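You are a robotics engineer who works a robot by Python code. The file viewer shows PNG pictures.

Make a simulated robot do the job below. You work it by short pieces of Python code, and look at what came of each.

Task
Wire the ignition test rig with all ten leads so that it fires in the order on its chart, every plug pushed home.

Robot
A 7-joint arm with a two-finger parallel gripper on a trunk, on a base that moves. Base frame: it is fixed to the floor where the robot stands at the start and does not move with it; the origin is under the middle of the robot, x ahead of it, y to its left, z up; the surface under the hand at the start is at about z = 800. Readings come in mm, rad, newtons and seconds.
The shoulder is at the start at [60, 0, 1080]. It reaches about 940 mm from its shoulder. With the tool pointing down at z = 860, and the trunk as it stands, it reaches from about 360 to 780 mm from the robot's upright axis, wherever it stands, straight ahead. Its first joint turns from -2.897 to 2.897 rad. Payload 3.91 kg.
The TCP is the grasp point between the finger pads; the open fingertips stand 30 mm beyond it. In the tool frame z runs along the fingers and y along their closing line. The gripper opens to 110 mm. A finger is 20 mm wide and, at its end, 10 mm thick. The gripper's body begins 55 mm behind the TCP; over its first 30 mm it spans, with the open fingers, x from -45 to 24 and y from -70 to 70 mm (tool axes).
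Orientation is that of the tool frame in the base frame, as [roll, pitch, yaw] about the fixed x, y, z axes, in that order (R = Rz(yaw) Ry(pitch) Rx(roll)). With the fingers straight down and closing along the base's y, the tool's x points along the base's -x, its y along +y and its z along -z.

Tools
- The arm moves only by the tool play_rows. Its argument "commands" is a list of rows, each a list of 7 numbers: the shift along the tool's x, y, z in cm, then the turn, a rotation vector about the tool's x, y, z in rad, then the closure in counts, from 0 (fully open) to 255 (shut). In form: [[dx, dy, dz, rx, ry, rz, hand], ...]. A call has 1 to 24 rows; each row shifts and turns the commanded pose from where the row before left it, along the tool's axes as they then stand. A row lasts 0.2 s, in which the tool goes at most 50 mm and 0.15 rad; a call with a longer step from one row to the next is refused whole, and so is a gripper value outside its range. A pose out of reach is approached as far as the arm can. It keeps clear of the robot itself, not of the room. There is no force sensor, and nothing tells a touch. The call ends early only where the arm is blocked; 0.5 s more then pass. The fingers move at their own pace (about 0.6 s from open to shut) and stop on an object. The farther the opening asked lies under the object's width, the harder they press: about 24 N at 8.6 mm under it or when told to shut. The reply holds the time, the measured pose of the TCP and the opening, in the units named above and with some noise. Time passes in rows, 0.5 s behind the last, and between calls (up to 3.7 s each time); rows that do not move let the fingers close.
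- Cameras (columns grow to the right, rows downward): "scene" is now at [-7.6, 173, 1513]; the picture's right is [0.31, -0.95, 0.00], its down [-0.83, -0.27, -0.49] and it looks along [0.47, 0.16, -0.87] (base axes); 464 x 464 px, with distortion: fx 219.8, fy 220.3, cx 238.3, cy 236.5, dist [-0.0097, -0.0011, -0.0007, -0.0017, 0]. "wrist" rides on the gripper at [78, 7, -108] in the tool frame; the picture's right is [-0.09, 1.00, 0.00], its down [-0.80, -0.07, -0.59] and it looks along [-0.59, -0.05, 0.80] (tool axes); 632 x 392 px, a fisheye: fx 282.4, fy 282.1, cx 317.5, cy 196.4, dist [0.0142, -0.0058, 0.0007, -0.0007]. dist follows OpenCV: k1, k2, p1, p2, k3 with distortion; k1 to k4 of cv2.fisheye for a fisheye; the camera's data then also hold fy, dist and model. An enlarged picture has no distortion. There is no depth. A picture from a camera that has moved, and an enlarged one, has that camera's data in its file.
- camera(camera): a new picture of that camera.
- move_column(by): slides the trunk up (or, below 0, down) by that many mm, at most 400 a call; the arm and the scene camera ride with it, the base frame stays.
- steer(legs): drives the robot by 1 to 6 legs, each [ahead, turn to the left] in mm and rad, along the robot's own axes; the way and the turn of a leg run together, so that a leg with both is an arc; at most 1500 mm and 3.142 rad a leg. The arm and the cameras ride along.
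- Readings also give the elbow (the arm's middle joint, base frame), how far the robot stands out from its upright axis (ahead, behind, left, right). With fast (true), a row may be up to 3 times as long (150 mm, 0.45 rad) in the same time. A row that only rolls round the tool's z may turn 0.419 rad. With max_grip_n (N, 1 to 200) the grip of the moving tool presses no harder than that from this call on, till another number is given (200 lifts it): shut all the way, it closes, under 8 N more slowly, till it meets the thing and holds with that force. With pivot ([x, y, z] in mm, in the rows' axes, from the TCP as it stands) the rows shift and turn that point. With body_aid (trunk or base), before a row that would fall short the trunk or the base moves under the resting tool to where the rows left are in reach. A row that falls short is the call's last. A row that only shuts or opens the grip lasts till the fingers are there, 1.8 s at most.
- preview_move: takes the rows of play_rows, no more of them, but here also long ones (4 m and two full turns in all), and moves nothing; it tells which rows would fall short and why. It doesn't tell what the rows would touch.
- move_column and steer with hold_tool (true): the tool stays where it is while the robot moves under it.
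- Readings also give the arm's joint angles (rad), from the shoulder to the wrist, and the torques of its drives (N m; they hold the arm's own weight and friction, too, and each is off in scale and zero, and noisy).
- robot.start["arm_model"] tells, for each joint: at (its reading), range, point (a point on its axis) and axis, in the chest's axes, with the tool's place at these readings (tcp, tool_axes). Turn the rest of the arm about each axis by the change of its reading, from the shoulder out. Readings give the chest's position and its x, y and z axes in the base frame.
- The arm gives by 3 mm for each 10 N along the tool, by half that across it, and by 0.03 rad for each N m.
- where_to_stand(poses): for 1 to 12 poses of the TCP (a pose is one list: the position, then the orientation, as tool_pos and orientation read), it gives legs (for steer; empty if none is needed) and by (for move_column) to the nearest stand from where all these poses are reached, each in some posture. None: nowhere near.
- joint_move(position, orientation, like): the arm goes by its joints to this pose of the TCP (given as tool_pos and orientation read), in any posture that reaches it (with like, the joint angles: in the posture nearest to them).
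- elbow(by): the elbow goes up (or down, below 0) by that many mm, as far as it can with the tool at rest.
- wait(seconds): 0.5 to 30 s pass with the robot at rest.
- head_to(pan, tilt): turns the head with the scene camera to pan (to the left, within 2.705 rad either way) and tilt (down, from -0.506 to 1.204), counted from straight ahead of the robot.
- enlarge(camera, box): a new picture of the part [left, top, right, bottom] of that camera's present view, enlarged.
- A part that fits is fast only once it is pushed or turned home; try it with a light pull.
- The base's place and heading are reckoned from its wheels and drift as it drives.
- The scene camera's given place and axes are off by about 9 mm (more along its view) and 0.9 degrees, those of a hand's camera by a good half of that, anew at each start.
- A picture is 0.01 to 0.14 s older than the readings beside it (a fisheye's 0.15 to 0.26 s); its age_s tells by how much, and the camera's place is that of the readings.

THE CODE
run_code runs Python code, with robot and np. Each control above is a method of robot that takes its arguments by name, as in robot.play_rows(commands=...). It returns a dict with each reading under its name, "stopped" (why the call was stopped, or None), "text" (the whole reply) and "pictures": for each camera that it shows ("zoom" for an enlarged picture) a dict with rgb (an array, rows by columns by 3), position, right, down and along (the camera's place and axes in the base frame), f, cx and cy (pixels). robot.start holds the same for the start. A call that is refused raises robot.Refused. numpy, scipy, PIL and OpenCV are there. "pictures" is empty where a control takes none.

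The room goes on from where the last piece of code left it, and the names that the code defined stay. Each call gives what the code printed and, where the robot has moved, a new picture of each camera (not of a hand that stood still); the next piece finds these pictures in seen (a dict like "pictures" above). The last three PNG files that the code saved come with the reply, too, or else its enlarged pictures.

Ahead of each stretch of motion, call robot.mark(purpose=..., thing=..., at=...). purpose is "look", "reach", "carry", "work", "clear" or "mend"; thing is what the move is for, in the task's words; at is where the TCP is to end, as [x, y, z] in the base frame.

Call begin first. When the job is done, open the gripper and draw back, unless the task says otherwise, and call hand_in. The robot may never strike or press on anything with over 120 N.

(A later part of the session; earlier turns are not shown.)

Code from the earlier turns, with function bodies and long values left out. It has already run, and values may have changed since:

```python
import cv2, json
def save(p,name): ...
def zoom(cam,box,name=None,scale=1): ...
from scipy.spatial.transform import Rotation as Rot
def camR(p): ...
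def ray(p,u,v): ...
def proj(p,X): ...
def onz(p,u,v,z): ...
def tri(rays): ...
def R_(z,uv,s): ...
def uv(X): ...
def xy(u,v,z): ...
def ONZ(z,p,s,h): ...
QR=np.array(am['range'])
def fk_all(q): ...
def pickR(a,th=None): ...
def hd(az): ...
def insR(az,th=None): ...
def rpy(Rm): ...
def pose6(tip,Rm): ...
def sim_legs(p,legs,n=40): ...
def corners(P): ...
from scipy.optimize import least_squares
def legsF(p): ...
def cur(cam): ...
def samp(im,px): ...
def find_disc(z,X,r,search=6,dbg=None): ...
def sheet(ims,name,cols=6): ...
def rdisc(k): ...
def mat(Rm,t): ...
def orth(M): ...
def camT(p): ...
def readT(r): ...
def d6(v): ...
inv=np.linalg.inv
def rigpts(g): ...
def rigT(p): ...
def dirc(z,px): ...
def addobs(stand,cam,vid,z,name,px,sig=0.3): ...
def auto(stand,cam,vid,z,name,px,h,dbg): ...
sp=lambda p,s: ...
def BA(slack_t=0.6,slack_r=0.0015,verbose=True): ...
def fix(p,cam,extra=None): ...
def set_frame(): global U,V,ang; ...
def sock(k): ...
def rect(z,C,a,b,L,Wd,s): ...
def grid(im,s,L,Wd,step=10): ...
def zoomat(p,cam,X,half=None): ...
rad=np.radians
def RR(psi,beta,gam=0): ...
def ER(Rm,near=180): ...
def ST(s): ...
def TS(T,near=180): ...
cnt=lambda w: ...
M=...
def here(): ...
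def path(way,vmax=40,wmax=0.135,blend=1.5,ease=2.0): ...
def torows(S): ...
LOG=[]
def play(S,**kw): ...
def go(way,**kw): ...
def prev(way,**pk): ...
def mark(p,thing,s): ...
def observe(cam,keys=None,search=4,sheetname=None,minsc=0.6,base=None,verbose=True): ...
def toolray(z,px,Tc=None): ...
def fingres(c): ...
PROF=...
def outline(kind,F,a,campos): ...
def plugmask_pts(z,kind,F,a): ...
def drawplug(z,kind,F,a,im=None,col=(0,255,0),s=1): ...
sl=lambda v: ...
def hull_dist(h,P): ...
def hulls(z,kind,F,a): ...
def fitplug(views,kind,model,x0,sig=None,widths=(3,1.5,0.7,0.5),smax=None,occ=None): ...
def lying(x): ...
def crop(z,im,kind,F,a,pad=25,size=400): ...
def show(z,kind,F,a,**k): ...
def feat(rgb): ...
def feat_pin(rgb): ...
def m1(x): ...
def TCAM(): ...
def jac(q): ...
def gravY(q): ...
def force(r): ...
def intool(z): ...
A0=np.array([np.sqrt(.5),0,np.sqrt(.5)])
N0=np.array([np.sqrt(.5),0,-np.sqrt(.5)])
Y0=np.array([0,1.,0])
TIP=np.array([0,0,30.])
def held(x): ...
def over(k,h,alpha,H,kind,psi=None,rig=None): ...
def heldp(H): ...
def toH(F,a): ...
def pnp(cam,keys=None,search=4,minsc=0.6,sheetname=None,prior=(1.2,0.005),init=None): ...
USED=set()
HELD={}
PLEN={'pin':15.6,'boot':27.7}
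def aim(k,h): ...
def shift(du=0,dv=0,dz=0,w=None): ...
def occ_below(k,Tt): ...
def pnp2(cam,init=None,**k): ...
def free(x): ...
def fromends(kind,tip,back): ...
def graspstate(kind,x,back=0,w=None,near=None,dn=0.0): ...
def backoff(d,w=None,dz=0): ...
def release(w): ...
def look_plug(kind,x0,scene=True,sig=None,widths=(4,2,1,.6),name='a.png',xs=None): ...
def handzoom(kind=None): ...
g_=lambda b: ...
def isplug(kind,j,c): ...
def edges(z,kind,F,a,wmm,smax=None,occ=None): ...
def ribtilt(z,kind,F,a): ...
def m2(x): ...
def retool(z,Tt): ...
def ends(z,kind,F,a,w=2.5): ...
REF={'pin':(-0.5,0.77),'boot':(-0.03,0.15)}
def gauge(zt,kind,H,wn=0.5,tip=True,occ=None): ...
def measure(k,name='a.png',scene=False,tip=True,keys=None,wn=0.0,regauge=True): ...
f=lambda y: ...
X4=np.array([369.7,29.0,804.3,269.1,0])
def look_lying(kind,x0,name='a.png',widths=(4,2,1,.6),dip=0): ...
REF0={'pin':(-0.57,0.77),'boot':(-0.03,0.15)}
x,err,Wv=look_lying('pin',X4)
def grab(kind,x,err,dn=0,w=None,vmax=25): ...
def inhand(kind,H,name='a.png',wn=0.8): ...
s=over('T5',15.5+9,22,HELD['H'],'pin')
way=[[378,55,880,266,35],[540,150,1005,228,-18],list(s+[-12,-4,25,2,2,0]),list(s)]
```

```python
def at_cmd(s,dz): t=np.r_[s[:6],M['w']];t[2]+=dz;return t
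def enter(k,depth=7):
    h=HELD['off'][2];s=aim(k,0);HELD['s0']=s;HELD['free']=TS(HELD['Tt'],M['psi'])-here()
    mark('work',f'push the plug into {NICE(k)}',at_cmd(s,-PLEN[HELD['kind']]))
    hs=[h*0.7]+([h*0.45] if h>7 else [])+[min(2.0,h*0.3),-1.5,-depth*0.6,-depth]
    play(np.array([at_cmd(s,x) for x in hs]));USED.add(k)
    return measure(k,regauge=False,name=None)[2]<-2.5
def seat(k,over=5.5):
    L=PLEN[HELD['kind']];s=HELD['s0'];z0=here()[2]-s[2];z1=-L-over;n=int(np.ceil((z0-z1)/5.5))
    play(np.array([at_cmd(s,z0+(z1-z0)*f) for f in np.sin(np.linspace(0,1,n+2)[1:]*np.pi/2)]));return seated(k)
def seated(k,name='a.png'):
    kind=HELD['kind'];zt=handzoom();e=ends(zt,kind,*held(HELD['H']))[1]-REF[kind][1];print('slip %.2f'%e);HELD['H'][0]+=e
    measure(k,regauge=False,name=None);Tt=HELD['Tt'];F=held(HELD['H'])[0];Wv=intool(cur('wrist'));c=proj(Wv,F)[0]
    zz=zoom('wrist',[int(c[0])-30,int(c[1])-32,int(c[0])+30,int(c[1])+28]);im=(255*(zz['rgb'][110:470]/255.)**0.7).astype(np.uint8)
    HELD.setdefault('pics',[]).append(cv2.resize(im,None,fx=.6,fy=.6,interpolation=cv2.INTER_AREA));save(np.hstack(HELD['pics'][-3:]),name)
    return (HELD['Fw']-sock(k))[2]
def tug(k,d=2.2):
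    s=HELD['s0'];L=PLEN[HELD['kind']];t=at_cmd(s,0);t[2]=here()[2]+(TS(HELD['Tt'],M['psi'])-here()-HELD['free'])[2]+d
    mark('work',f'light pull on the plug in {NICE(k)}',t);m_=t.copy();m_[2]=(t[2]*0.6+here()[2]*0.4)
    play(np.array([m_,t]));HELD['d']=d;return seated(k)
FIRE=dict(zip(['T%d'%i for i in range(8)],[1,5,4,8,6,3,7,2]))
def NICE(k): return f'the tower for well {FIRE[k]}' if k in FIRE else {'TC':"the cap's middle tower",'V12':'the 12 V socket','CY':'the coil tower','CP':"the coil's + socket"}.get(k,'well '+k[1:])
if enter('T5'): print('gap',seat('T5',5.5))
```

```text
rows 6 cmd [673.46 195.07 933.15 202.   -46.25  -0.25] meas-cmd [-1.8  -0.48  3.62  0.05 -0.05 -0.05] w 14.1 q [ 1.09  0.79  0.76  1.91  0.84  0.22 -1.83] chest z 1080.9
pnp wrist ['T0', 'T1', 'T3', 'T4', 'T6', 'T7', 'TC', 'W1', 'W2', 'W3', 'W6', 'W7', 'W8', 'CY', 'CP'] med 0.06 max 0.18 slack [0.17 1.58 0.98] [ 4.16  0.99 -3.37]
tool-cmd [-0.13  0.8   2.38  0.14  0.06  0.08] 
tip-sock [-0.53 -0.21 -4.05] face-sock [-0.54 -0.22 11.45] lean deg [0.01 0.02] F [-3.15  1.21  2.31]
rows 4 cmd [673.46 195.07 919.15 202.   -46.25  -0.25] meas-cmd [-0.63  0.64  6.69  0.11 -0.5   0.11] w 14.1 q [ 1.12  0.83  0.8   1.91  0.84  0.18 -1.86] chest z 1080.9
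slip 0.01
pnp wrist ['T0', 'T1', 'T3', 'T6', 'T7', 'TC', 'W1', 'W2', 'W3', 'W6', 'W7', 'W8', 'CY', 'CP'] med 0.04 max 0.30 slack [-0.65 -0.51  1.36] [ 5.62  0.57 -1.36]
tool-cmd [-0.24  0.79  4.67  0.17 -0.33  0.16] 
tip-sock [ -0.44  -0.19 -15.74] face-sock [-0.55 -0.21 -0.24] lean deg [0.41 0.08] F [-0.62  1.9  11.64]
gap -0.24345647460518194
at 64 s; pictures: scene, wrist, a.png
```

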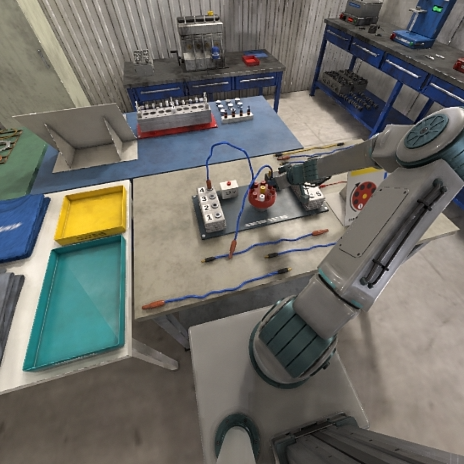

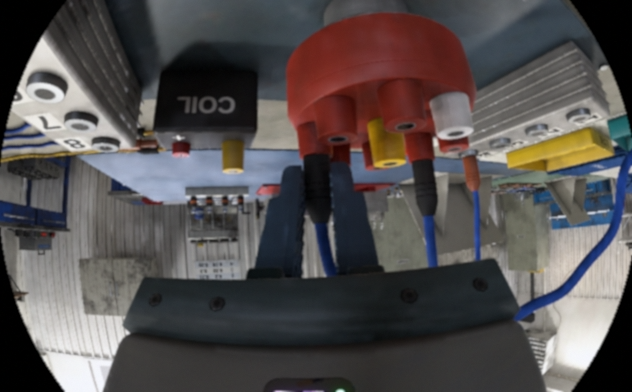

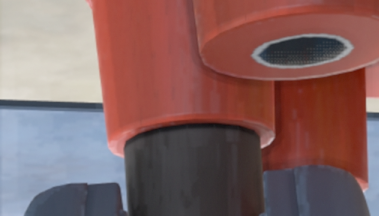

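```python
print('gap',tug('T5'))
Sv,xs=pnp('scene',search=4);SS=xs
def nose_fit(kind,z,tip_px,back_px,ztip,widths=(3,2,1,.8)):
    """plug whose nose rests at height ztip, from one view"""
    tip=onz(z,*tip_px,ztip);o,d=ray(z,*back_px);Lt=PLEN[kind]+PROF[kind][-1][0];b=(o-tip)@d;disc=max(b*b-((o-tip)@(o-tip)-Lt**2),0);out=[]
    for sg in(-1,1): out.append(fromends(kind,tip,o+d*(-b+sg*np.sqrt(disc))))
    return out
zb=fix(zoomat(Sv,'scene',onz(Sv,232,247,820),24),'scene',xs);save(zb,'b.png')
print(nose_fit('boot',Sv,(230,257),(234,240),802))
```

```text
rows 2 cmd [673.46 195.07 926.6  202.   -46.25  -0.25] meas-cmd [-0.37  0.67 -0.64  0.09  0.24 -0.09] w 14.1 q [ 1.1   0.81  0.77  1.91  0.84  0.2  -1.84] chest z 1080.5
slip 0.01
pnp wrist ['T0', 'T1', 'T3', 'T6', 'T7', 'TC', 'W1', 'W2', 'W3', 'W6', 'W7', 'W8', 'CY', 'CP'] med 0.06 max 0.26 slack [-0.24 -2.45  0.42] [-4.91  2.28 -1.07]
tool-cmd [-0.15  0.74 -2.77  0.13 -0.15 -0.  ] 
tip-sock [ -0.47  -0.2  -15.76] face-sock [-0.52 -0.24 -0.26] lean deg [0.17 0.16] F [-1.19  1.22 -6.68]
gap -0.26079656160902687
pnp scene ['T0', 'T1', 'T3', 'T4', 'T6', 'T7', 'TC', 'W1', 'W2', 'W3', 'W5', 'V12'] med 0.13 max 0.18 slack [ 0.4   0.45 -0.08] [ 0.2  -0.91 -0.54]
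[array([464.44, 419.45, 825.37, 140.12,  57.76]), array([477.37, 416.29, 806.12, 152.51,   8.58])]
at 65 s; pictures: scene, wrist, a.png, b.png
```

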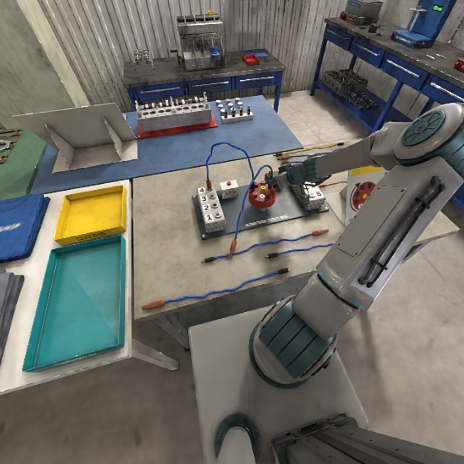

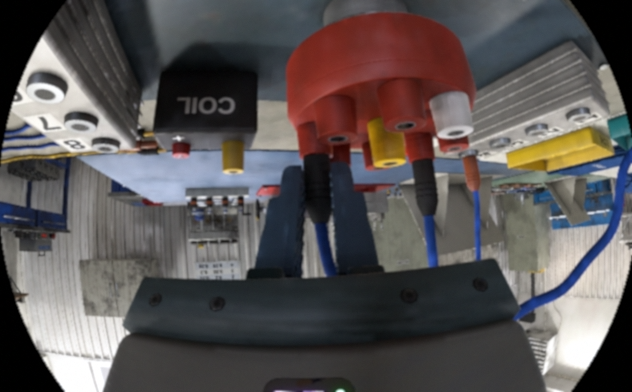

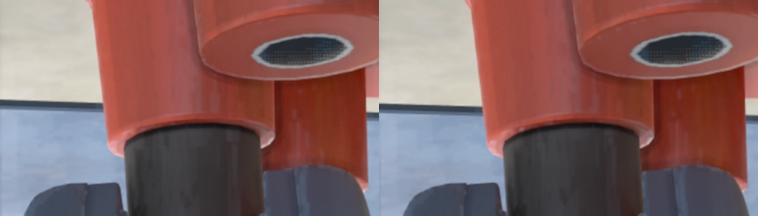

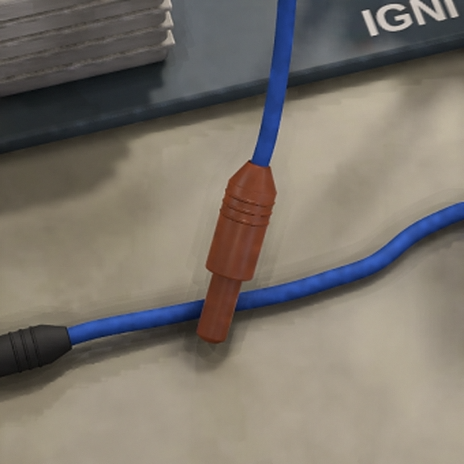

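```python
def nosemodel(kind,ztip):
    def f(y):
        F,a=free([y[0],y[1],0,y[2],y[3]]);F[2]=ztip-a[2]*PLEN[kind];return F,a
    return f
def fit_nose(kind,z,x0,ztip=800.5):
    f=nosemodel(kind,ztip);y,e=fitplug([z],kind,f,[x0[0],x0[1],x0[3],x0[4]],widths=(4,2,1,.8));x=np.r_[uv(f(y)[0]),y[2:]];print('plug',x,e);return x
BP=fit_nose('boot',zb,[464,419,825,140,55])
g=graspstate('boot',BP,back=55,near=150);print(g)
way=[list(backoff(55,23)),[500,190,1010,190,-35,0,30],[425,370,985,155,-18,0,38],list(g+[-10,8,25,0,0,0,0]),list(g)]
prev(way)
def letgo(w):
    s=shift(0,0,-HELD.get('d',2.2),w);play(np.array([s,s]))
mark('clear','black plug in its tower',backoff(55));letgo(23)
mark('reach','boot of the second blue lead',g)
r=go(way)
x,err=look_plug('boot',BP,scene=False,sig=[9,9,3,9,5])
```

```text
plug [466.05 418.62 818.88 143.03  41.69] (304, 0.05855127475537274, 0.868421052631579)
[476.93 410.42 883.1  143.03   3.31   0.    38.  ]
16 every row is in reach
rows 2 cmd [673.46 195.07 924.4  202.   -46.25  -0.25] meas-cmd [ 0.47 -0.77  3.21  0.16 -0.16  0.23] w 22.8 q [ 1.11  0.81  0.78  1.91  0.83  0.19 -1.84] chest z 1081.0
rows 17 cmd [476.93 410.42 883.1  143.03   3.31   0.  ] meas-cmd [-1.08 -0.28  1.55  0.15 -0.04  0.15] w 37.0 q [ 2.28 -0.63  2.2   2.24  0.84  0.74 -0.07] chest z 1080.1
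plug [465.03 416.22 818.98 141.95  44.31] (294, 0.07098118613243443, 0.8605442176870748) tool-cmd [-1.69  0.46  1.01  0.1  -0.18  0.15]
at 69 s; pictures: scene, wrist, a.png
```

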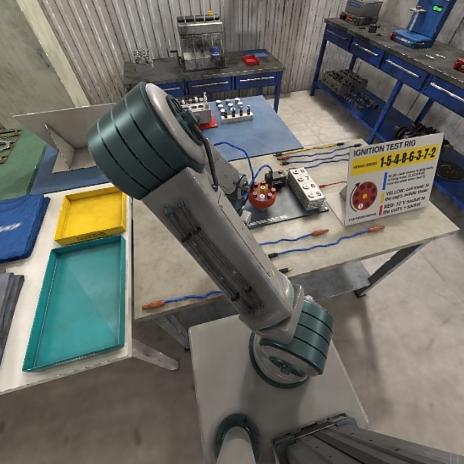

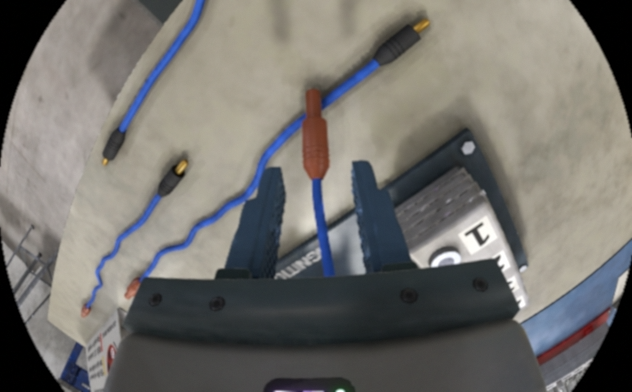

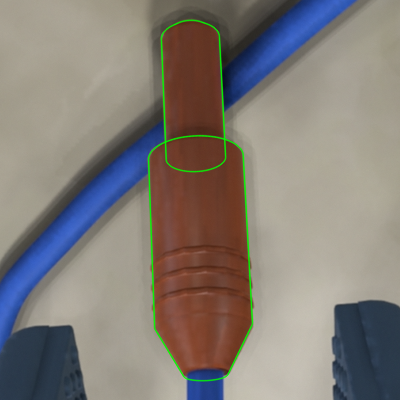

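```python
print(r['text'])
xb=x.copy();xb[4]=43.3
g=graspstate('boot',xb,dn=-3)
s=over('W3',27.6+9,-75,[15,-.3,4,1,0],'boot');print(s)
way=[list(g),[490,425,900,138,-8],[630,500,985,115,-35],list(s+[-12,10,25,0,0,0]),list(s),list(s-[0,0,45,0,0,0])]
prev(way)
```

```text
t: 69.0
tool_pos: [363.1, 513.2, 914.6]
orientation: [-3.139, -0.057, 2.745]
width: 37.0
joint angles: [2.281, -0.632, 2.197, 2.241, 0.843, 0.744, -0.075]
joint torques: [-0.57, 13.17, -4.17, -4.17, 0.21, -0.08, -0.01]
elbow: [144.6, 593.3, 1374.1]
joints allow a turn about the tool's z of: [3.491, -3.142]
trunk travel left (down, up): [-525.0, 85.0]
robot x, y, heading: [-55.1, 381.8, 0.224]
stands out: [504.0, 256.0, 258.0, 258.0]
chest position: [-53.4, 383.1, 1080.1]
chest axes: [[0.9755, 0.2201, 0.0], [-0.2201, 0.9755, -0.0001], [0.0, 0.0001, 1.0]]
head pan, tilt: [-0.251, 0.949]
[712.52 432.21 927.25 105.   -46.    -0.  ]
15 every row is in reach
at 69 s; pictures: scene, wrist
```

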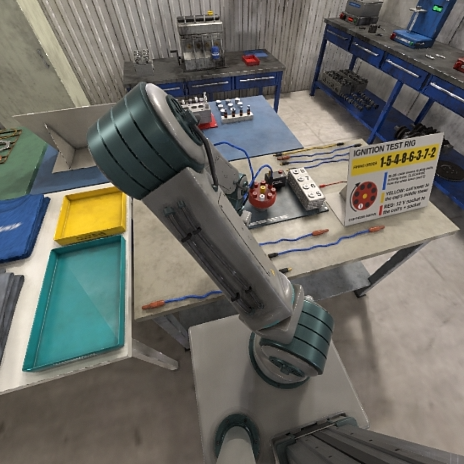

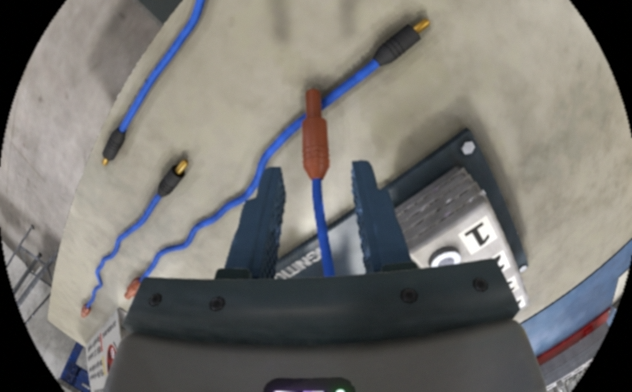

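```python
mark('reach','boot of the second blue lead',g)
r=grab('boot',xb,err*[.5,.5,1,0,0,0],dn=-3)
inhand('boot',[14,0,3,0,0],wn=0.6)
print(ribtilt(HELD['zt0'],'boot',*held(HELD['H'])))
```

```text
rows 6 cmd [475.52 408.44 825.39 141.95   1.7    0.  ] meas-cmd [-0.47  0.17  2.12  0.18 -0.04  0.09] w 17.8 q [ 2.29 -0.81  2.22  2.26  1.14  0.71 -0.29] chest z 1079.4
F [-0.77 -0.75 -1.55]
in hand [13.58 -0.24  3.26  0.17  0.32] tip n 3.34 left [0. 0.] (0.12716822006623835, 0.6327868852459017)
(np.float64(-4.25), 0.78)
at 71 s; pictures: scene, wrist, a.png
```

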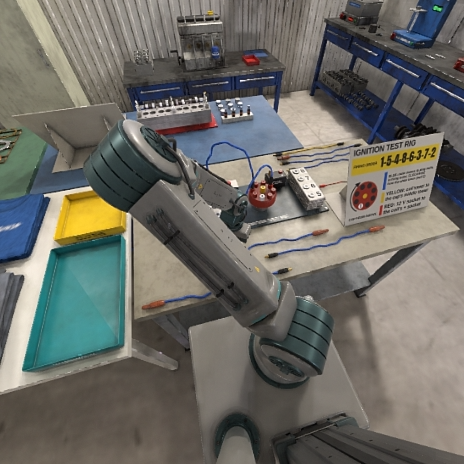

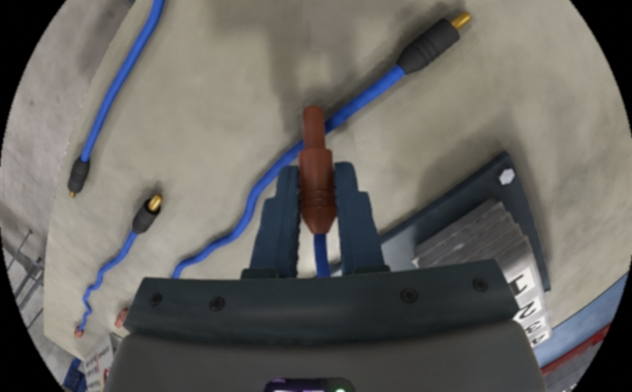

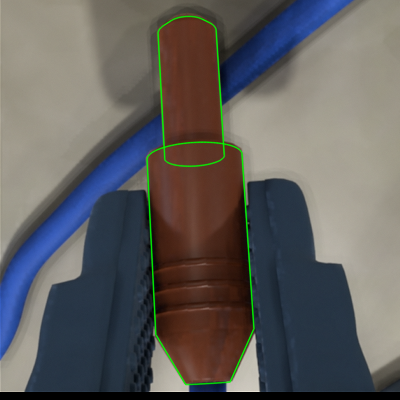

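```python
s=over('W3',27.6+9,-72,HELD['H'],'boot');s[:2]-=[1.5,3]
way=[[492,420,905,138,-8],[610,455,975,118,-35],list(s+[-18,6,25,0,0,0]),list(s)]
prev(way)
mark('carry','boot of the second blue lead to well 3',s)
r=go(way)
measure('W3',scene=True,wn=0.3)
```

```text
12 every row is in reach
rows 12 cmd [711.06 429.78 925.77 108.   -45.17   0.32] meas-cmd [-1.62 -0.69  1.27  0.05  0.02  0.07] w 17.7 q [ 2.1  -1.31  1.86  1.46  0.5   0.92  1.23] chest z 1079.4
pnp wrist ['T0', 'T1', 'T7', 'TC', 'W1', 'W2', 'W3', 'V12'] med 0.05 max 0.08 slack [ 1.67 -2.04 -1.28] [ 3.15  0.26 -1.48]
in hand [13.63 -0.33  3.9   1.11  0.73] tip n 4.43 left [0. 0.] (0.14376981396509078, 0.6431535269709544)
tool-cmd [-0.03  1.69 -1.03  0.03  0.17  0.17] 
tip-sock [-1.92 -0.16  7.91] face-sock [-1.87 -0.71 35.53] lean deg [-0.11  1.13] F [-0.39 -1.09 -2.19]
pnp scene ['T0', 'T1', 'T3', 'T4', 'T6', 'T7', 'TC', 'W1', 'W2', 'W3', 'W5', 'W6', 'W7', 'W8', 'V12', 'CP'] med 0.14 max 0.22 slack [ 0.04 -0.05 -0.21] [-0.43 -0.61 -0.15]
at 74 s; pictures: scene, wrist, a.png
```

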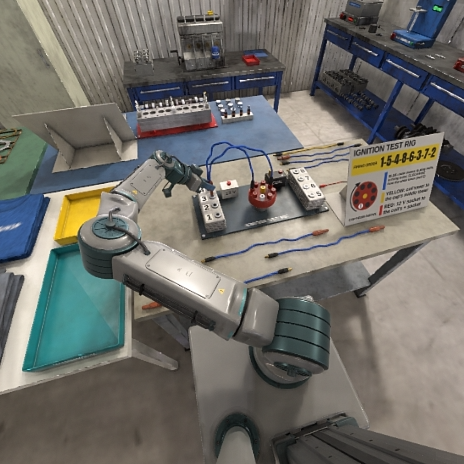

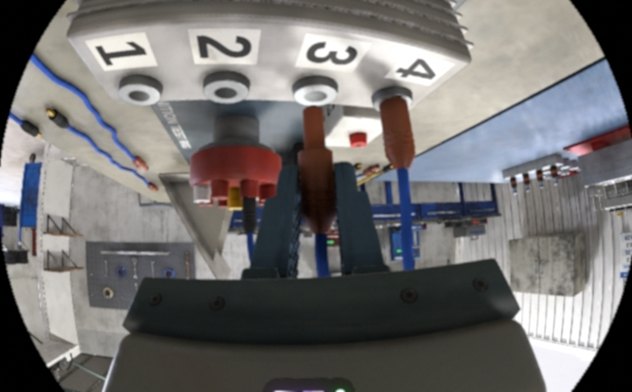

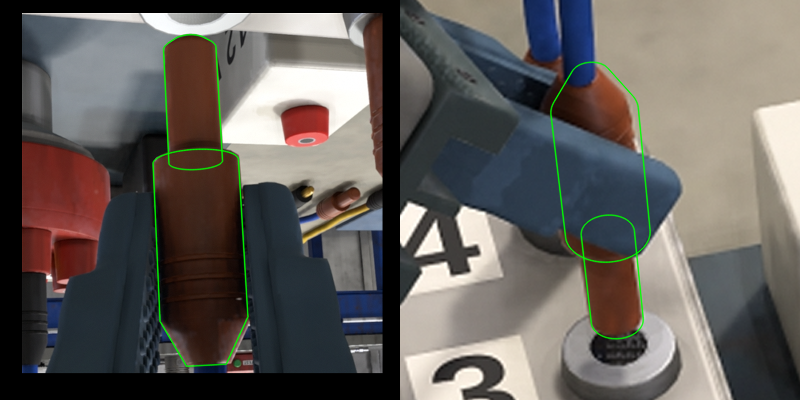

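```python
def retilt(p):
    H=HELD['H'];L=PLEN[HELD['kind']];H[2]+=L*(np.tan(rad(H[3]))-np.tan(rad(p)));H[3]=p
retilt(-0.8);HELD['H'][4]=0.3;HELD['H'][1]+=0.15
if enter('W3',9): print('gap',seat('W3',9.5))
```

```text
rows 6 cmd [713.08 429.37 908.81 108.   -44.37   0.13] meas-cmd [-0.79 -1.48  2.41 -0.18 -0.16  0.38] w 17.7 q [ 2.13 -1.29  1.92  1.45  0.46  0.9   1.28] chest z 1076.5
pnp wrist [] med 0.00 max 0.00 slack [ 1.67 -2.04 -1.28] [ 3.15  0.26 -1.48]
tool-cmd [ 0.21  1.48 -1.48 -0.21  0.05  0.35] 
tip-sock [ 0.16 -0.32 -9.46] face-sock [ 0.23 -0.24 18.17] lean deg [-0.14 -0.16] F [-3.02 -2.69 -1.34]
rows 7 cmd [713.08 429.37 880.67 108.   -44.37   0.13] meas-cmd [-0.58 -1.57 10.49 -0.1  -0.55  0.02] w 17.7 q [ 2.15 -1.29  1.99  1.45  0.39  0.85  1.36] chest z 1079.8
slip -0.22
pnp wrist ['W1', 'W2', 'V12'] med 0.00 max 0.00 slack [ 1.58 -2.42 -3.14] [ 3.89 -0.   -1.86]
tool-cmd [-0.23  2.49  8.32 -0.12 -0.36  0.05] 
tip-sock [  0.01   0.47 -27.61] face-sock [-0.13  0.7   0.03] lean deg [ 0.28 -0.46] F [-2.65 -2.56 14.49]
gap 0.0251384522717899
at 77 s; pictures: scene, wrist, a.png
```

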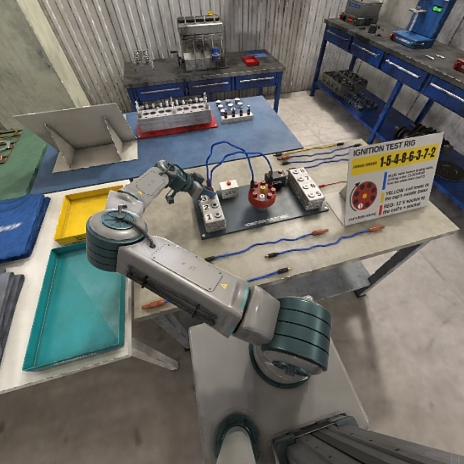

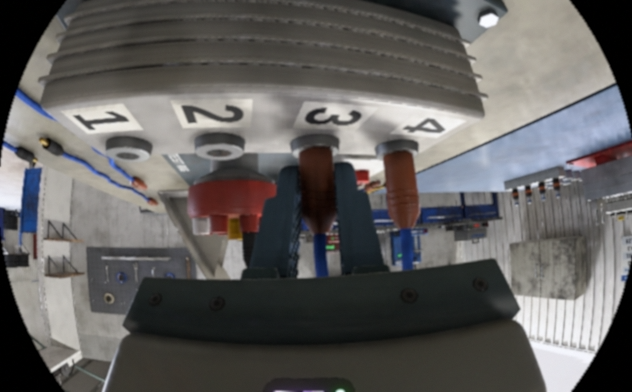

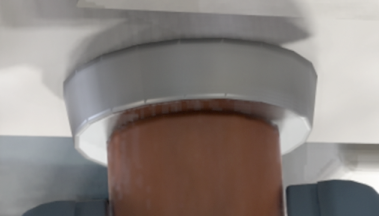

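```python
import io,contextlib
def pnp2(cam,init=None,**k):
    init=np.zeros(6) if init is None else init;best=None
    for dy in(0,3,-3,6,-6):
        b=io.StringIO()
        with contextlib.redirect_stdout(b): _,x=pnp(cam,search=9,prior=(2.0,0.008),init=init+[0,dy,0,0,0,0],keys=k.get('keys'))
        n=b.getvalue().count("'")//2
        if best is None or n>best[0]: best=(n,x)
        if n>=3: break
    return pnp(cam,search=3,prior=(2.0,0.008),init=best[1] if best[0] else init,**k)
print('gap',tug('W3',2.5))
Sv,xs=pnp('scene',search=4);SS=xs
zs=zoom('scene',[180,125,340,285],'b.png',2)
```

```text
rows 2 cmd [713.08 429.37 892.52 108.   -44.37   0.13] meas-cmd [-0.42 -1.83 -1.33 -0.19 -0.1   0.22] w 17.7 q [ 2.15 -1.28  1.99  1.46  0.39  0.85  1.35] chest z 1078.5
slip -0.01
pnp wrist ['W1', 'W2', 'V12'] med 0.00 max 0.00 slack [ 1.09 -2.31 -3.05] [-3.73  1.32  2.22]
tool-cmd [-0.22  2.49 -3.54 -0.15 -0.32  0.09] 
tip-sock [ -0.01   0.49 -27.61] face-sock [-0.12  0.7   0.03] lean deg [ 0.23 -0.44] F [-2.59 -2.68 -7.52]
gap 0.028945091805553602
pnp scene ['T0', 'T1', 'T3', 'T4', 'T6', 'T7', 'TC', 'W1', 'W2', 'W5', 'W6', 'W7', 'W8', 'V12', 'CP'] med 0.14 max 0.23 slack [ 0.16  0.35 -0.12] [ 0.09 -0.63 -0.32]
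at 78 s; pictures: scene, wrist, a.png, b.png
```

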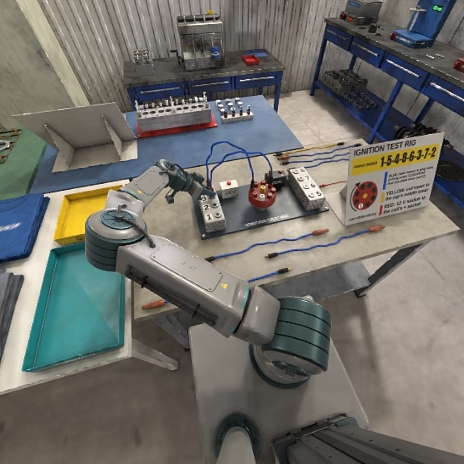

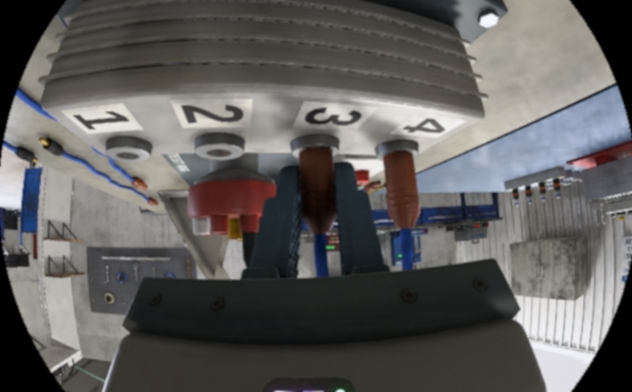

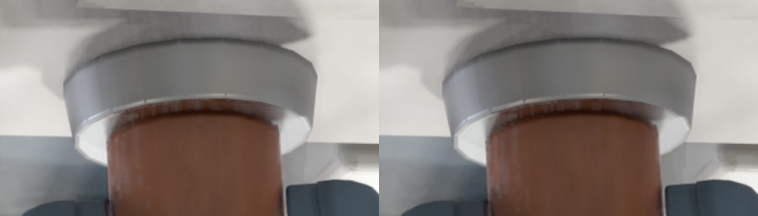

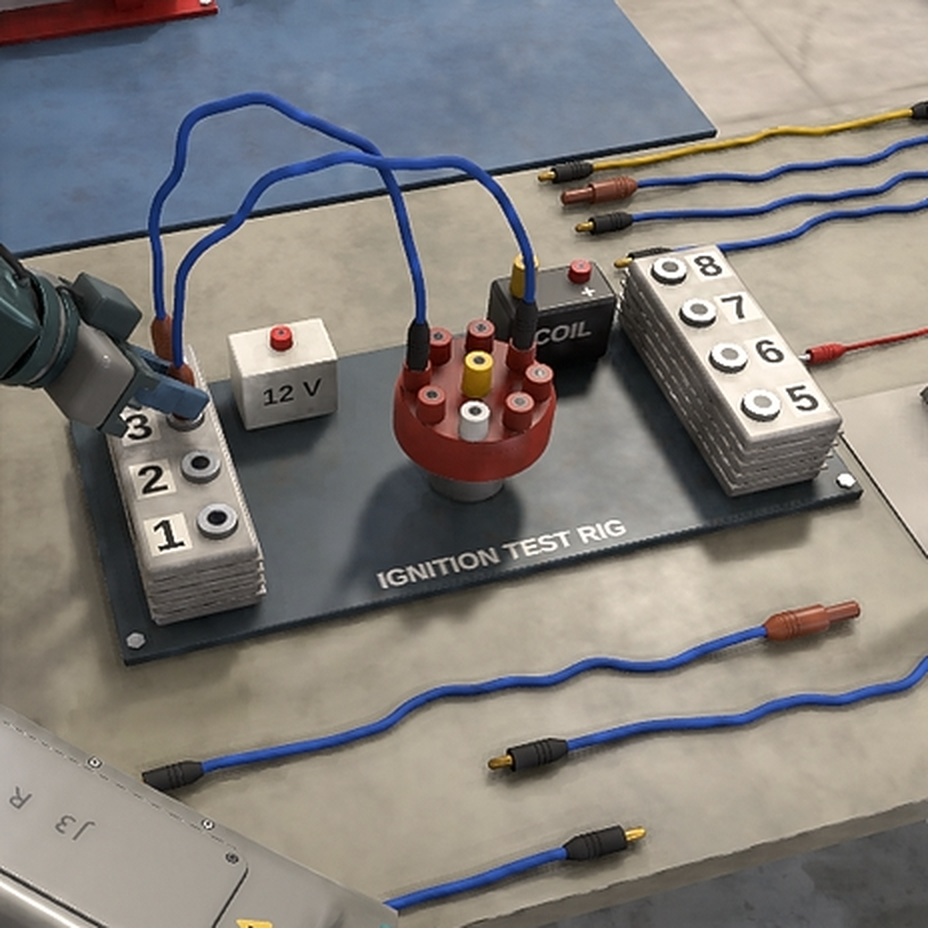

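```python
def prevk(way):
    S=np.array([np.r_[list(w[:6])+[0]*(6-len(w[:6])),30] for w in way]);print(robot.preview_move(commands=torows(S))['text'])
X2=np.array([462.4,520.6,804.5,90.1,0])
g=graspstate('pin',X2,near=90);gh=g.copy();gh[2]=868
H_=[12.5,-.2,-2,1,0]
t1=over('T1',15.5+9,-18,H_,'pin');w5=over('W5',27.6+9,0,[14,-.3,3,0,0],'boot')
prevk([backoff(55),[600,540,1000,100,-20],gh,g,[470,490,880,95,35],[560,350,1000,140,-20],t1,t1-[0,0,30,0,0,0],t1+[-40,14,20,0,0,0],[450,200,1010,200,-20],[478,42,890,237,0],[478,42,830,237,0],[490,45,920,225,-10],w5,w5-[0,0,45,0,0,0]])
```

```text
would fall short: row 11, 12, 13, 14, 15 (row 11: joint 1 at its end (1 is at the shoulder); short by 76.0 mm and 0.279 rad; another posture of the arm reaches the last pose; with body_aid the robot looks for a place from which the rows are in reach)
at 78 s; pictures: scene, wrist
```

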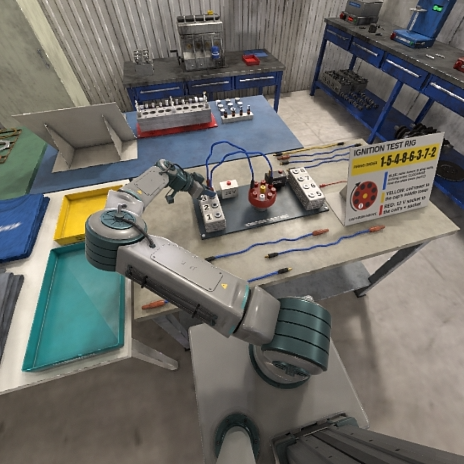

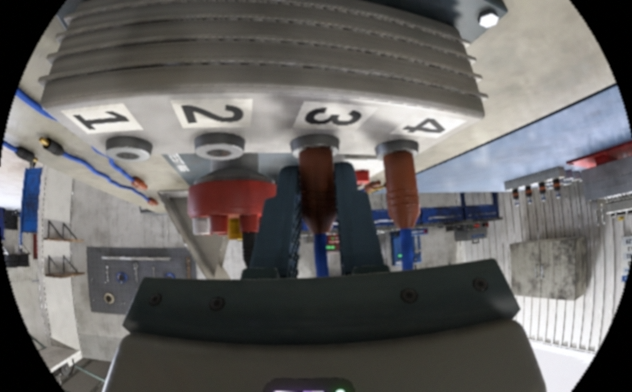

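```python
way=[list(backoff(55,27)),[590,530,1000,104,-25,0,30],[450,510,1020,95,0,0,30]]
mark('clear','boot in well 3',way[-1]);letgo(27)
r=go(way)
def chestT(r): return mat(orth(np.array(r['chest axes']).T),r['chest position'])
def ik(T,q0,C=None,wq=0.02):
    C=chestT(M['last']) if C is None else C;Tg=inv(C)@T
    def f(q):
        A=fk_all(q)[0];return np.r_[A[:3,3]-Tg[:3,3],200*Rot.from_matrix(A[:3,:3]@Tg[:3,:3].T).as_rotvec(),wq*(q-q0)*10]
    s=least_squares(f,np.clip(q0,QR[:,0]+1e-3,QR[:,1]-1e-3),bounds=(QR[:,0],QR[:,1]));return s.x,np.linalg.norm(f(s.x)[:6])
for z in(900,960):
  for q0 in([0.6,0.6,0.6,2.1,1.0,0.6,0.3],[0,0.6,0,2.1,1.0,0.6,0.3],[1.0,0.8,1.0,2.1,1.4,1,0]):
    P2=[462,509,z,90,45 if z==900 else 25,0];q2,e=ik(ST(P2),np.array(q0));C=chestT(r)
    tr=np.array([TS(C@fk_all(M['q']+(q2-M['q'])*t)[0],90) for t in np.linspace(0,1,7)]);print(q2,round(e,2));print(tr.round(0).T[:5])
```

```text
rows 2 cmd [713.08 429.37 890.02 108.   -44.37   0.13] meas-cmd [ 1.3   0.33  1.63 -0.22 -0.27 -0.15] w 26.3 q [ 2.15 -1.29  1.99  1.45  0.39  0.86  1.35] chest z 1079.0
rows 11 cmd [ 450.  510. 1020.   95.   -0.    0.] meas-cmd [-0.99 -0.3   1.6   0.15  0.    0.03] w 28.8 q [ 1.56 -0.43  1.7   2.16  0.52  0.99  1.31] chest z 1080.5
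[0.53 0.59 0.5  2.32 0.97 0.63 0.57] 0.0
[[ 449.  461.  472.  482.  489.  485.  462.]
 [ 511.  519.  518.  512.  508.  508.  509.]
 [1023. 1060. 1077. 1069. 1035.  976.  900.]
 [  95.   97.   97.   94.   92.   90.   90.]
 [   0.   12.   23.   33.   40.   45.   45.]]
[0.12 0.53 0.04 2.32 1.18 0.84 0.4 ] 0.0
[[ 449.  456.  463.  473.  481.  479.  462.]
 [ 511.  525.  528.  525.  522.  519.  509.]
 [1023. 1068. 1090. 1082. 1043.  979.  900.]
 [  95.   98.   97.   95.   93.   91.   90.]
 [   0.   13.   26.   38.   45.   48.   45.]]
[0.56 0.6  0.54 2.32 0.94 0.61 0.6 ] 0.0
[[ 449.  461.  472.  483.  490.  486.  462.]
 [ 511.  518.  517.  511.  507.  507.  509.]
 [1023. 1059. 1076. 1068. 1034.  975.  900.]
 [  95.   97.   96.   94.   92.   90.   90.]
 [   0.   11.   22.   32.   40.   44.   45.]]
[0.27 0.27 0.41 2.28 0.57 0.64 1.2 ] 0.0
[[ 449.  456.  462.  467.  472.  471.  462.]
 [ 511.  517.  517.  514.  512.  511.  509.]
 [1023. 1057. 1075. 1073. 1051. 1012.  960.]
 [  95.   96.   95.   93.   92.   90.   90.]
 [   0.    6.   13.   19.   24.   26.   25.]]
[-0.19  0.25 -0.1   2.28  0.74  0.72  1.04] 0.0
[[ 449.  455.  460.  465.  470.  469.  462.]
 [ 511.  521.  523.  521.  519.  517.  509.]
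 [1023. 1067. 1090. 1087. 1060. 1014.  960.]
 [  95.   96.   95.   93.   92.   91.   90.]
 [   0.    8.   16.   23.   28.   28.   25.]]
[0.38 0.29 0.54 2.28 0.51 0.62 1.26] 0.0
[[ 449.  457.  462.  468.  472.  471.  462.]
 [ 511.  515.  515.  512.  510.  509.  509.]
 [1023. 1055. 1071. 1069. 1048. 1010.  960.]
 [  95.   96.   95.   93.   91.   90.   90.]
 [   0.    6.   12.   18.   23.   25.   25.]]
at 81 s; pictures: scene, wrist
```

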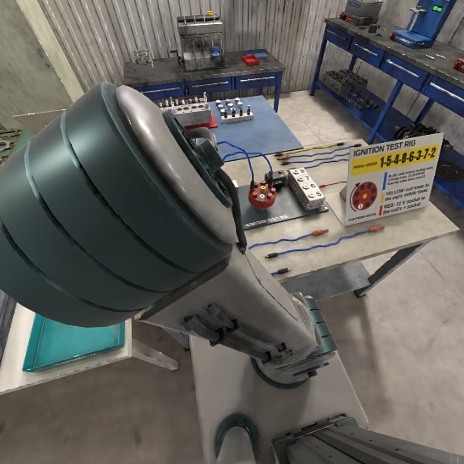

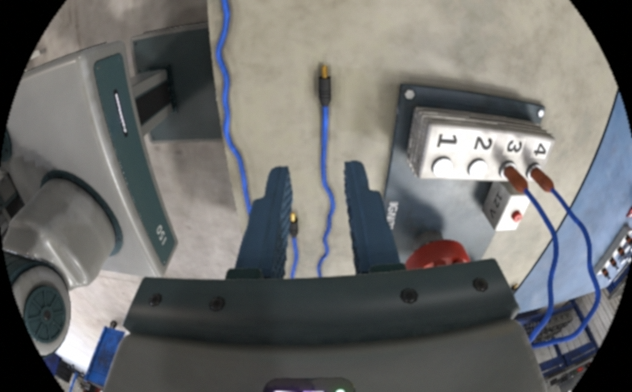

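```python
def jmove(s,like):
    T=ST(s);r=robot.joint_move(position=[float(x) for x in T[:3,3]],orientation=[float(x) for x in rpy(T[:3,:3])],like=[float(x) for x in like])
    M.update(T=T,psi=s[3],last=r,q=np.array(r['joint angles']));LOG.append((np.r_[s[:6],M['w']],{k:v for k,v in r.items() if k!='pictures'}))
    print(r['stopped'],'meas-cmd',TS(readT(r),M['psi'])-here(),'q',M['q'],r['t']);return r
gh=graspstate('pin',X2,near=90);gh[2]=875
mark('reach','black plug of the third blue lead',gh)
r=jmove(gh[:6],[0.12,0.58,0.04,2.32,1.2,0.84,0.4])
x,err,Wv=look_lying('pin',X2,widths=(6,4,2,1,.6))
```

```text
None meas-cmd [-0.48  0.7  -0.9   0.13  0.03  0.06] q [0.15 0.6  0.07 2.31 1.21 0.8  0.34] 84.2
plug [458.32 519.45 803.25  91.99   0.  ] (145, 0.051245078507281314, 0.8344827586206897) [0.01 0.  ] tool-cmd [-1.45  1.51  0.1   0.23 -0.01  0.12]
at 84 s; pictures: scene, wrist, a.png
```

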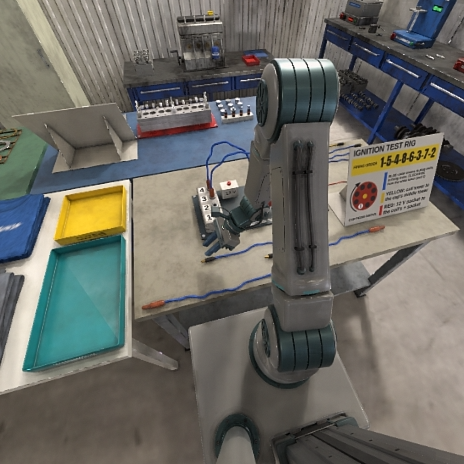

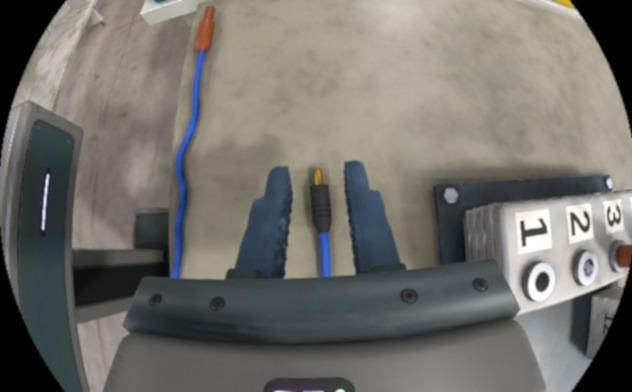

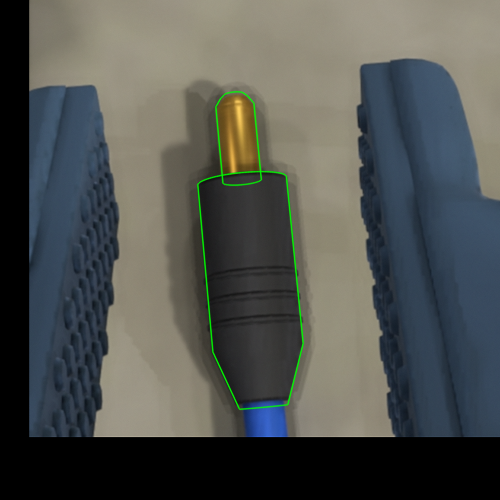

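```python
r=grab('pin',x,err,dn=2.0,w=26)
inhand('pin',[12,0,-2,0,0])
```

```text
rows 6 cmd [460.19 505.95 805.15  91.99  45.     0.  ] meas-cmd [ 0.53 -1.25  1.95 -0.05  0.03 -0.06] w 14.2 q [0.18 0.8  0.1  2.25 1.29 0.74 0.14] chest z 1080.4
F [ 0.   -2.15  8.11]
in hand [14.67 -0.2  -0.16  0.67 -0.17] tip n 0.02 left [0.01 0.  ] (0.1934716112051946, 0.518918918918919)
at 86 s; pictures: scene, wrist, a.png
```

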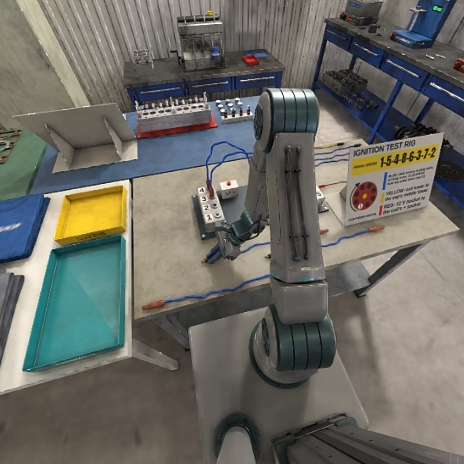

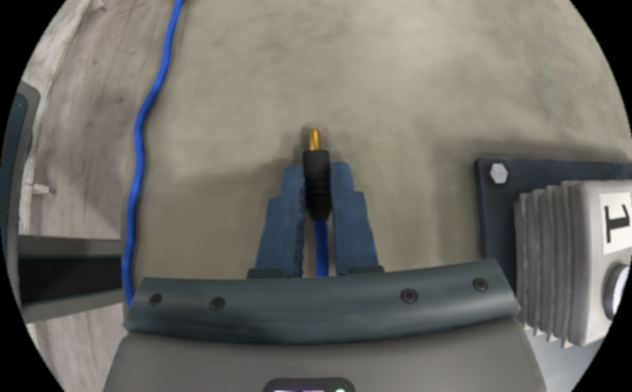

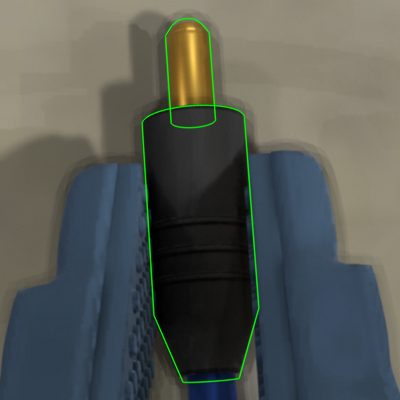

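```python
s=over('T1',15.5+9,-15,HELD['H'],'pin');print(s)
way=[[465,490,880,96,35],[560,350,1000,140,-20],list(s+[-14,6,24,-2,2,0]),list(s)]
prev(way)
mark('carry','black plug of the third blue lead to the tower for well 5',s)
r=go(way)
measure('T1',scene=True,wn=0.3)
zs=zoom('scene',[180,125,340,285],'b.png',1.5)
```

```text
[643.56 275.04 949.92 165.   -45.67  -0.17]
19 every row is in reach
rows 19 cmd [643.56 275.04 949.92 165.   -45.67  -0.17] meas-cmd [ 0.67 -1.19 -0.82 -0.13  0.12 -0.22] w 14.2 q [-0.47  0.55 -0.73  2.24 -0.55 -0.4   0.82] chest z 1080.4
pnp wrist ['T0', 'T1', 'T4', 'T6', 'T7', 'TC', 'W2', 'W5', 'W6', 'W7', 'W8', 'V12', 'CY', 'CP'] med 0.06 max 0.17 slack [ 1.36 -1.99  0.32] [ 0.64  2.09 -1.23]
in hand [14.85  0.19  3.72  7.26  0.76] tip n 5.69 left [ 0.01 -0.  ] (0.13835031829321154, 0.5633802816901409)
tool-cmd [ 0.1   1.54 -2.7  -0.14  0.16 -0.12] 
tip-sock [-5.26  3.71  6.19] face-sock [-3.58  2.97 21.58] lean deg [-6.23  2.75] F [-0.26  0.01 -0.04]
pnp scene ['W1', 'W2', 'W6', 'W7', 'W8', 'CP'] med 0.07 max 0.19 slack [-0.23 -0.16  0.14] [-0.58 -0.03 -0.52]
at 103 s; pictures: scene, wrist, a.png, b.png
```

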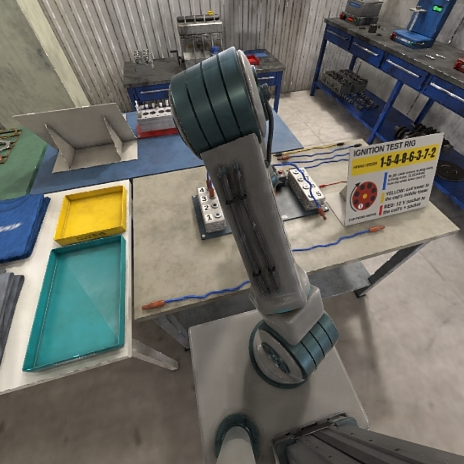

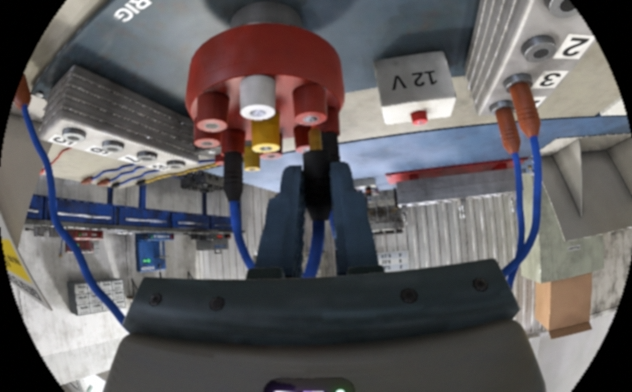

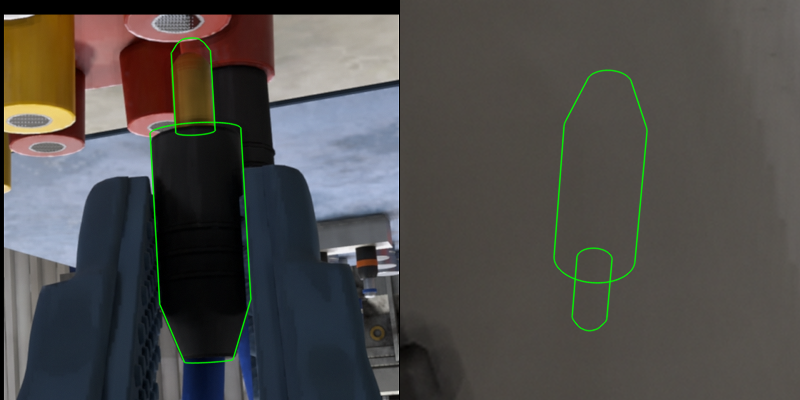

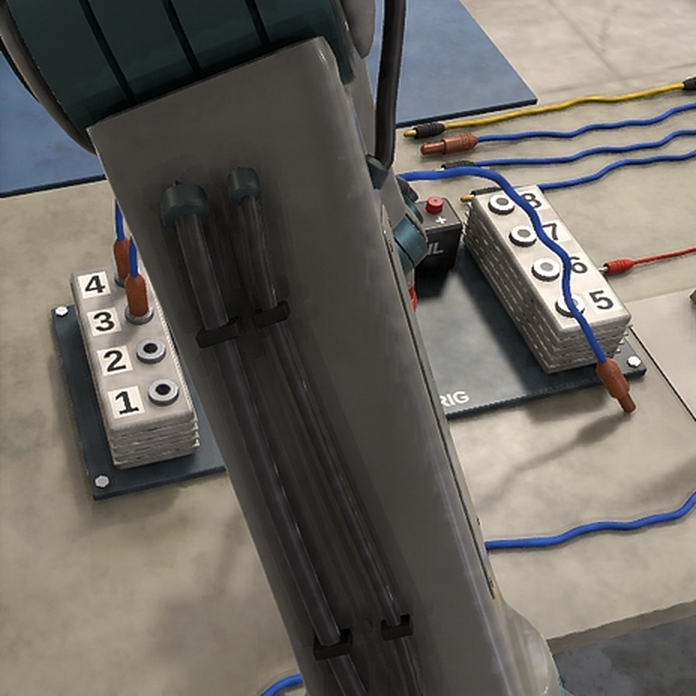

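```python
def cmp(n=None,L=70,c=5,gam=0.5,name='a.png',s=14):
    n=HELD['H0'][2] if n is None else n
    ims=[grid((255*(rect(z,TIP+c*A0+n*N0,A0,Y0,L,22,s)/255.)**gam).astype(np.uint8),s,L,22,5) for z in(HELD['zt0'],HELD['zt'])];save(np.vstack(ims),name)
cmp();print(HELD['H0'])
```

```text
[14.67 -0.2  -0.16  0.67 -0.17]
at 103 s; pictures: a.png
```

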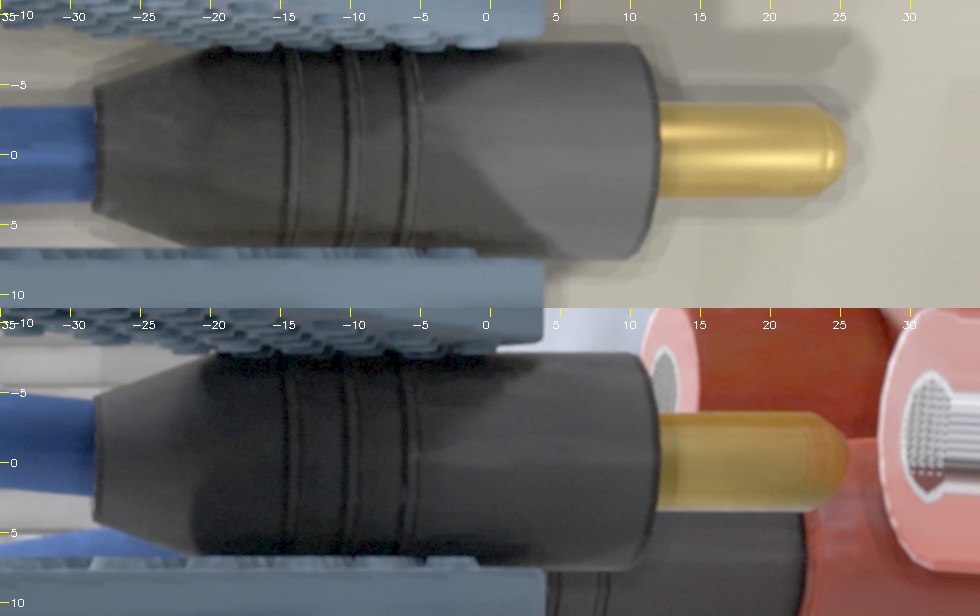

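```python
def isplug(kind,j,c):
    c=c+4;s=c.sum(-1);rg=(c[...,0]-c[...,1])/s;gb=(c[...,1]-c[...,2])/s;rb=(c[...,0]-c[...,2])/s
    if kind=='boot': return (rg>0.09)&(gb>0.005)&(rg<0.33)
    if kind=='pin': return ((rb>0.14)&(gb>0.075)) if j==0 else ((s<260)&(np.abs(rb)<0.075))
    if kind=='ban': return np.ones(s.shape,bool) if j==0 else rg>0.2
HELD['H']=HELD['H0'].copy();measure('T1',wn=0.3)
```

```text
pnp wrist ['T0', 'T1', 'T4', 'T6', 'T7', 'TC', 'W5', 'W6', 'W7', 'W8', 'V12', 'CY', 'CP'] med 0.07 max 0.17 slack [ 1.36 -1.99  0.3 ] [ 0.64  2.22 -1.3 ]
in hand [14.7  -0.13  0.17  1.24  0.13] tip n 0.51 left [0.   0.01] (0.14978501622131263, 0.6453488372093024)
tool-cmd [ 0.09  1.56 -2.69 -0.13  0.16 -0.12] 
tip-sock [-0.41  1.91  6.27] face-sock [-0.25  1.75 21.77] lean deg [-0.6   0.59] F [-0.26  0.01 -0.04]
at 114 s; pictures: a.png
```

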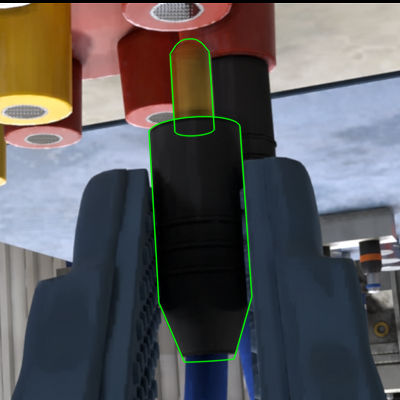

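```python
za=zoom('scene',[290,175,350,235]);wa=cur('wrist');zb_=zoom('scene',[290,175,350,235]);wb=cur('wrist')
save(np.hstack([za['rgb'],zb_['rgb']]),'a.png');print(np.abs(wa['rgb'].astype(int)-wb['rgb']).mean(),wa['position'],wb['position'])
```

```text
1.5403306100921381 [403.6 433.  991.3] [403.6 433.  991.3]
at 118 s; pictures: a.png
```

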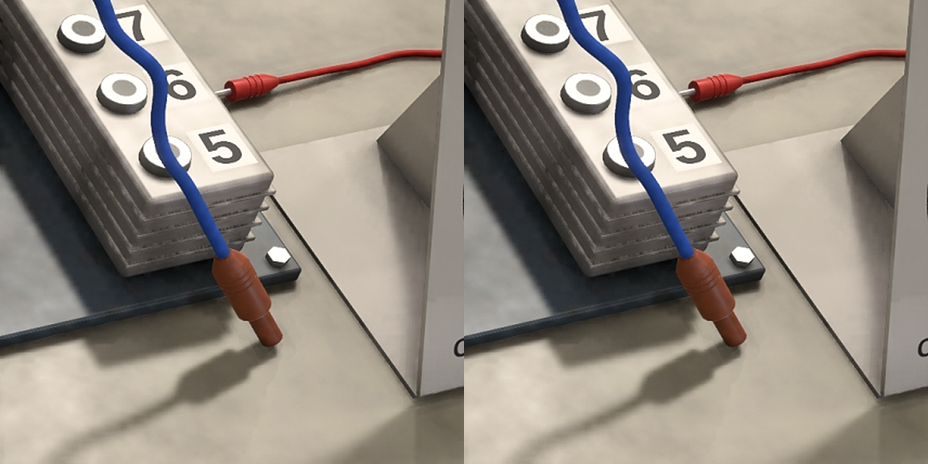

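```python
if enter('T1'): print('gap',seat('T1',5.5))
```

```text
rows 5 cmd [643.66 273.43 936.64 165.   -46.4    0.25] meas-cmd [ 0.27  0.01  0.87 -0.06 -0.01  0.13] w 14.2 q [-0.49  0.59 -0.75  2.25 -0.5  -0.45  0.79] chest z 1080.4
pnp wrist ['T0', 'T4', 'T6', 'T7', 'TC', 'W1', 'W5', 'W6', 'W7', 'W8', 'V12', 'CY', 'CP'] med 0.07 max 0.16 slack [2.19 0.7  0.12] [ 2.13  1.01 -0.72]
tool-cmd [ 0.23  1.66  1.25 -0.14  0.12  0.18] 
tip-sock [ 0.12 -0.06 -3.06] face-sock [ 0.13  0.02 12.44] lean deg [-0.04 -0.3 ] F [-1.21  0.09  2.61]
rows 4 cmd [643.66 273.43 922.64 165.   -46.4    0.25] meas-cmd [-1.02 -0.72  5.21 -0.12 -0.35  0.13] w 14.2 q [-0.49  0.63 -0.74  2.25 -0.47 -0.48  0.78] chest z 1079.6
slip -0.02
pnp wrist ['T0', 'T6', 'T7', 'TC', 'W1', 'W5', 'W6', 'W7', 'W8', 'V12', 'CY'] med 0.06 max 0.14 slack [ 1.26 -1.08 -0.42] [ 2.16  0.18 -3.6 ]
tool-cmd [-0.42  1.87  2.97 -0.19 -0.23  0.29] 
tip-sock [ -0.36   0.05 -15.31] face-sock [-0.44  0.18  0.18] lean deg [ 0.28 -0.49] F [-4.56  0.47 13.86]
gap 0.18439433581249887
at 120 s; pictures: scene, wrist, a.png
```

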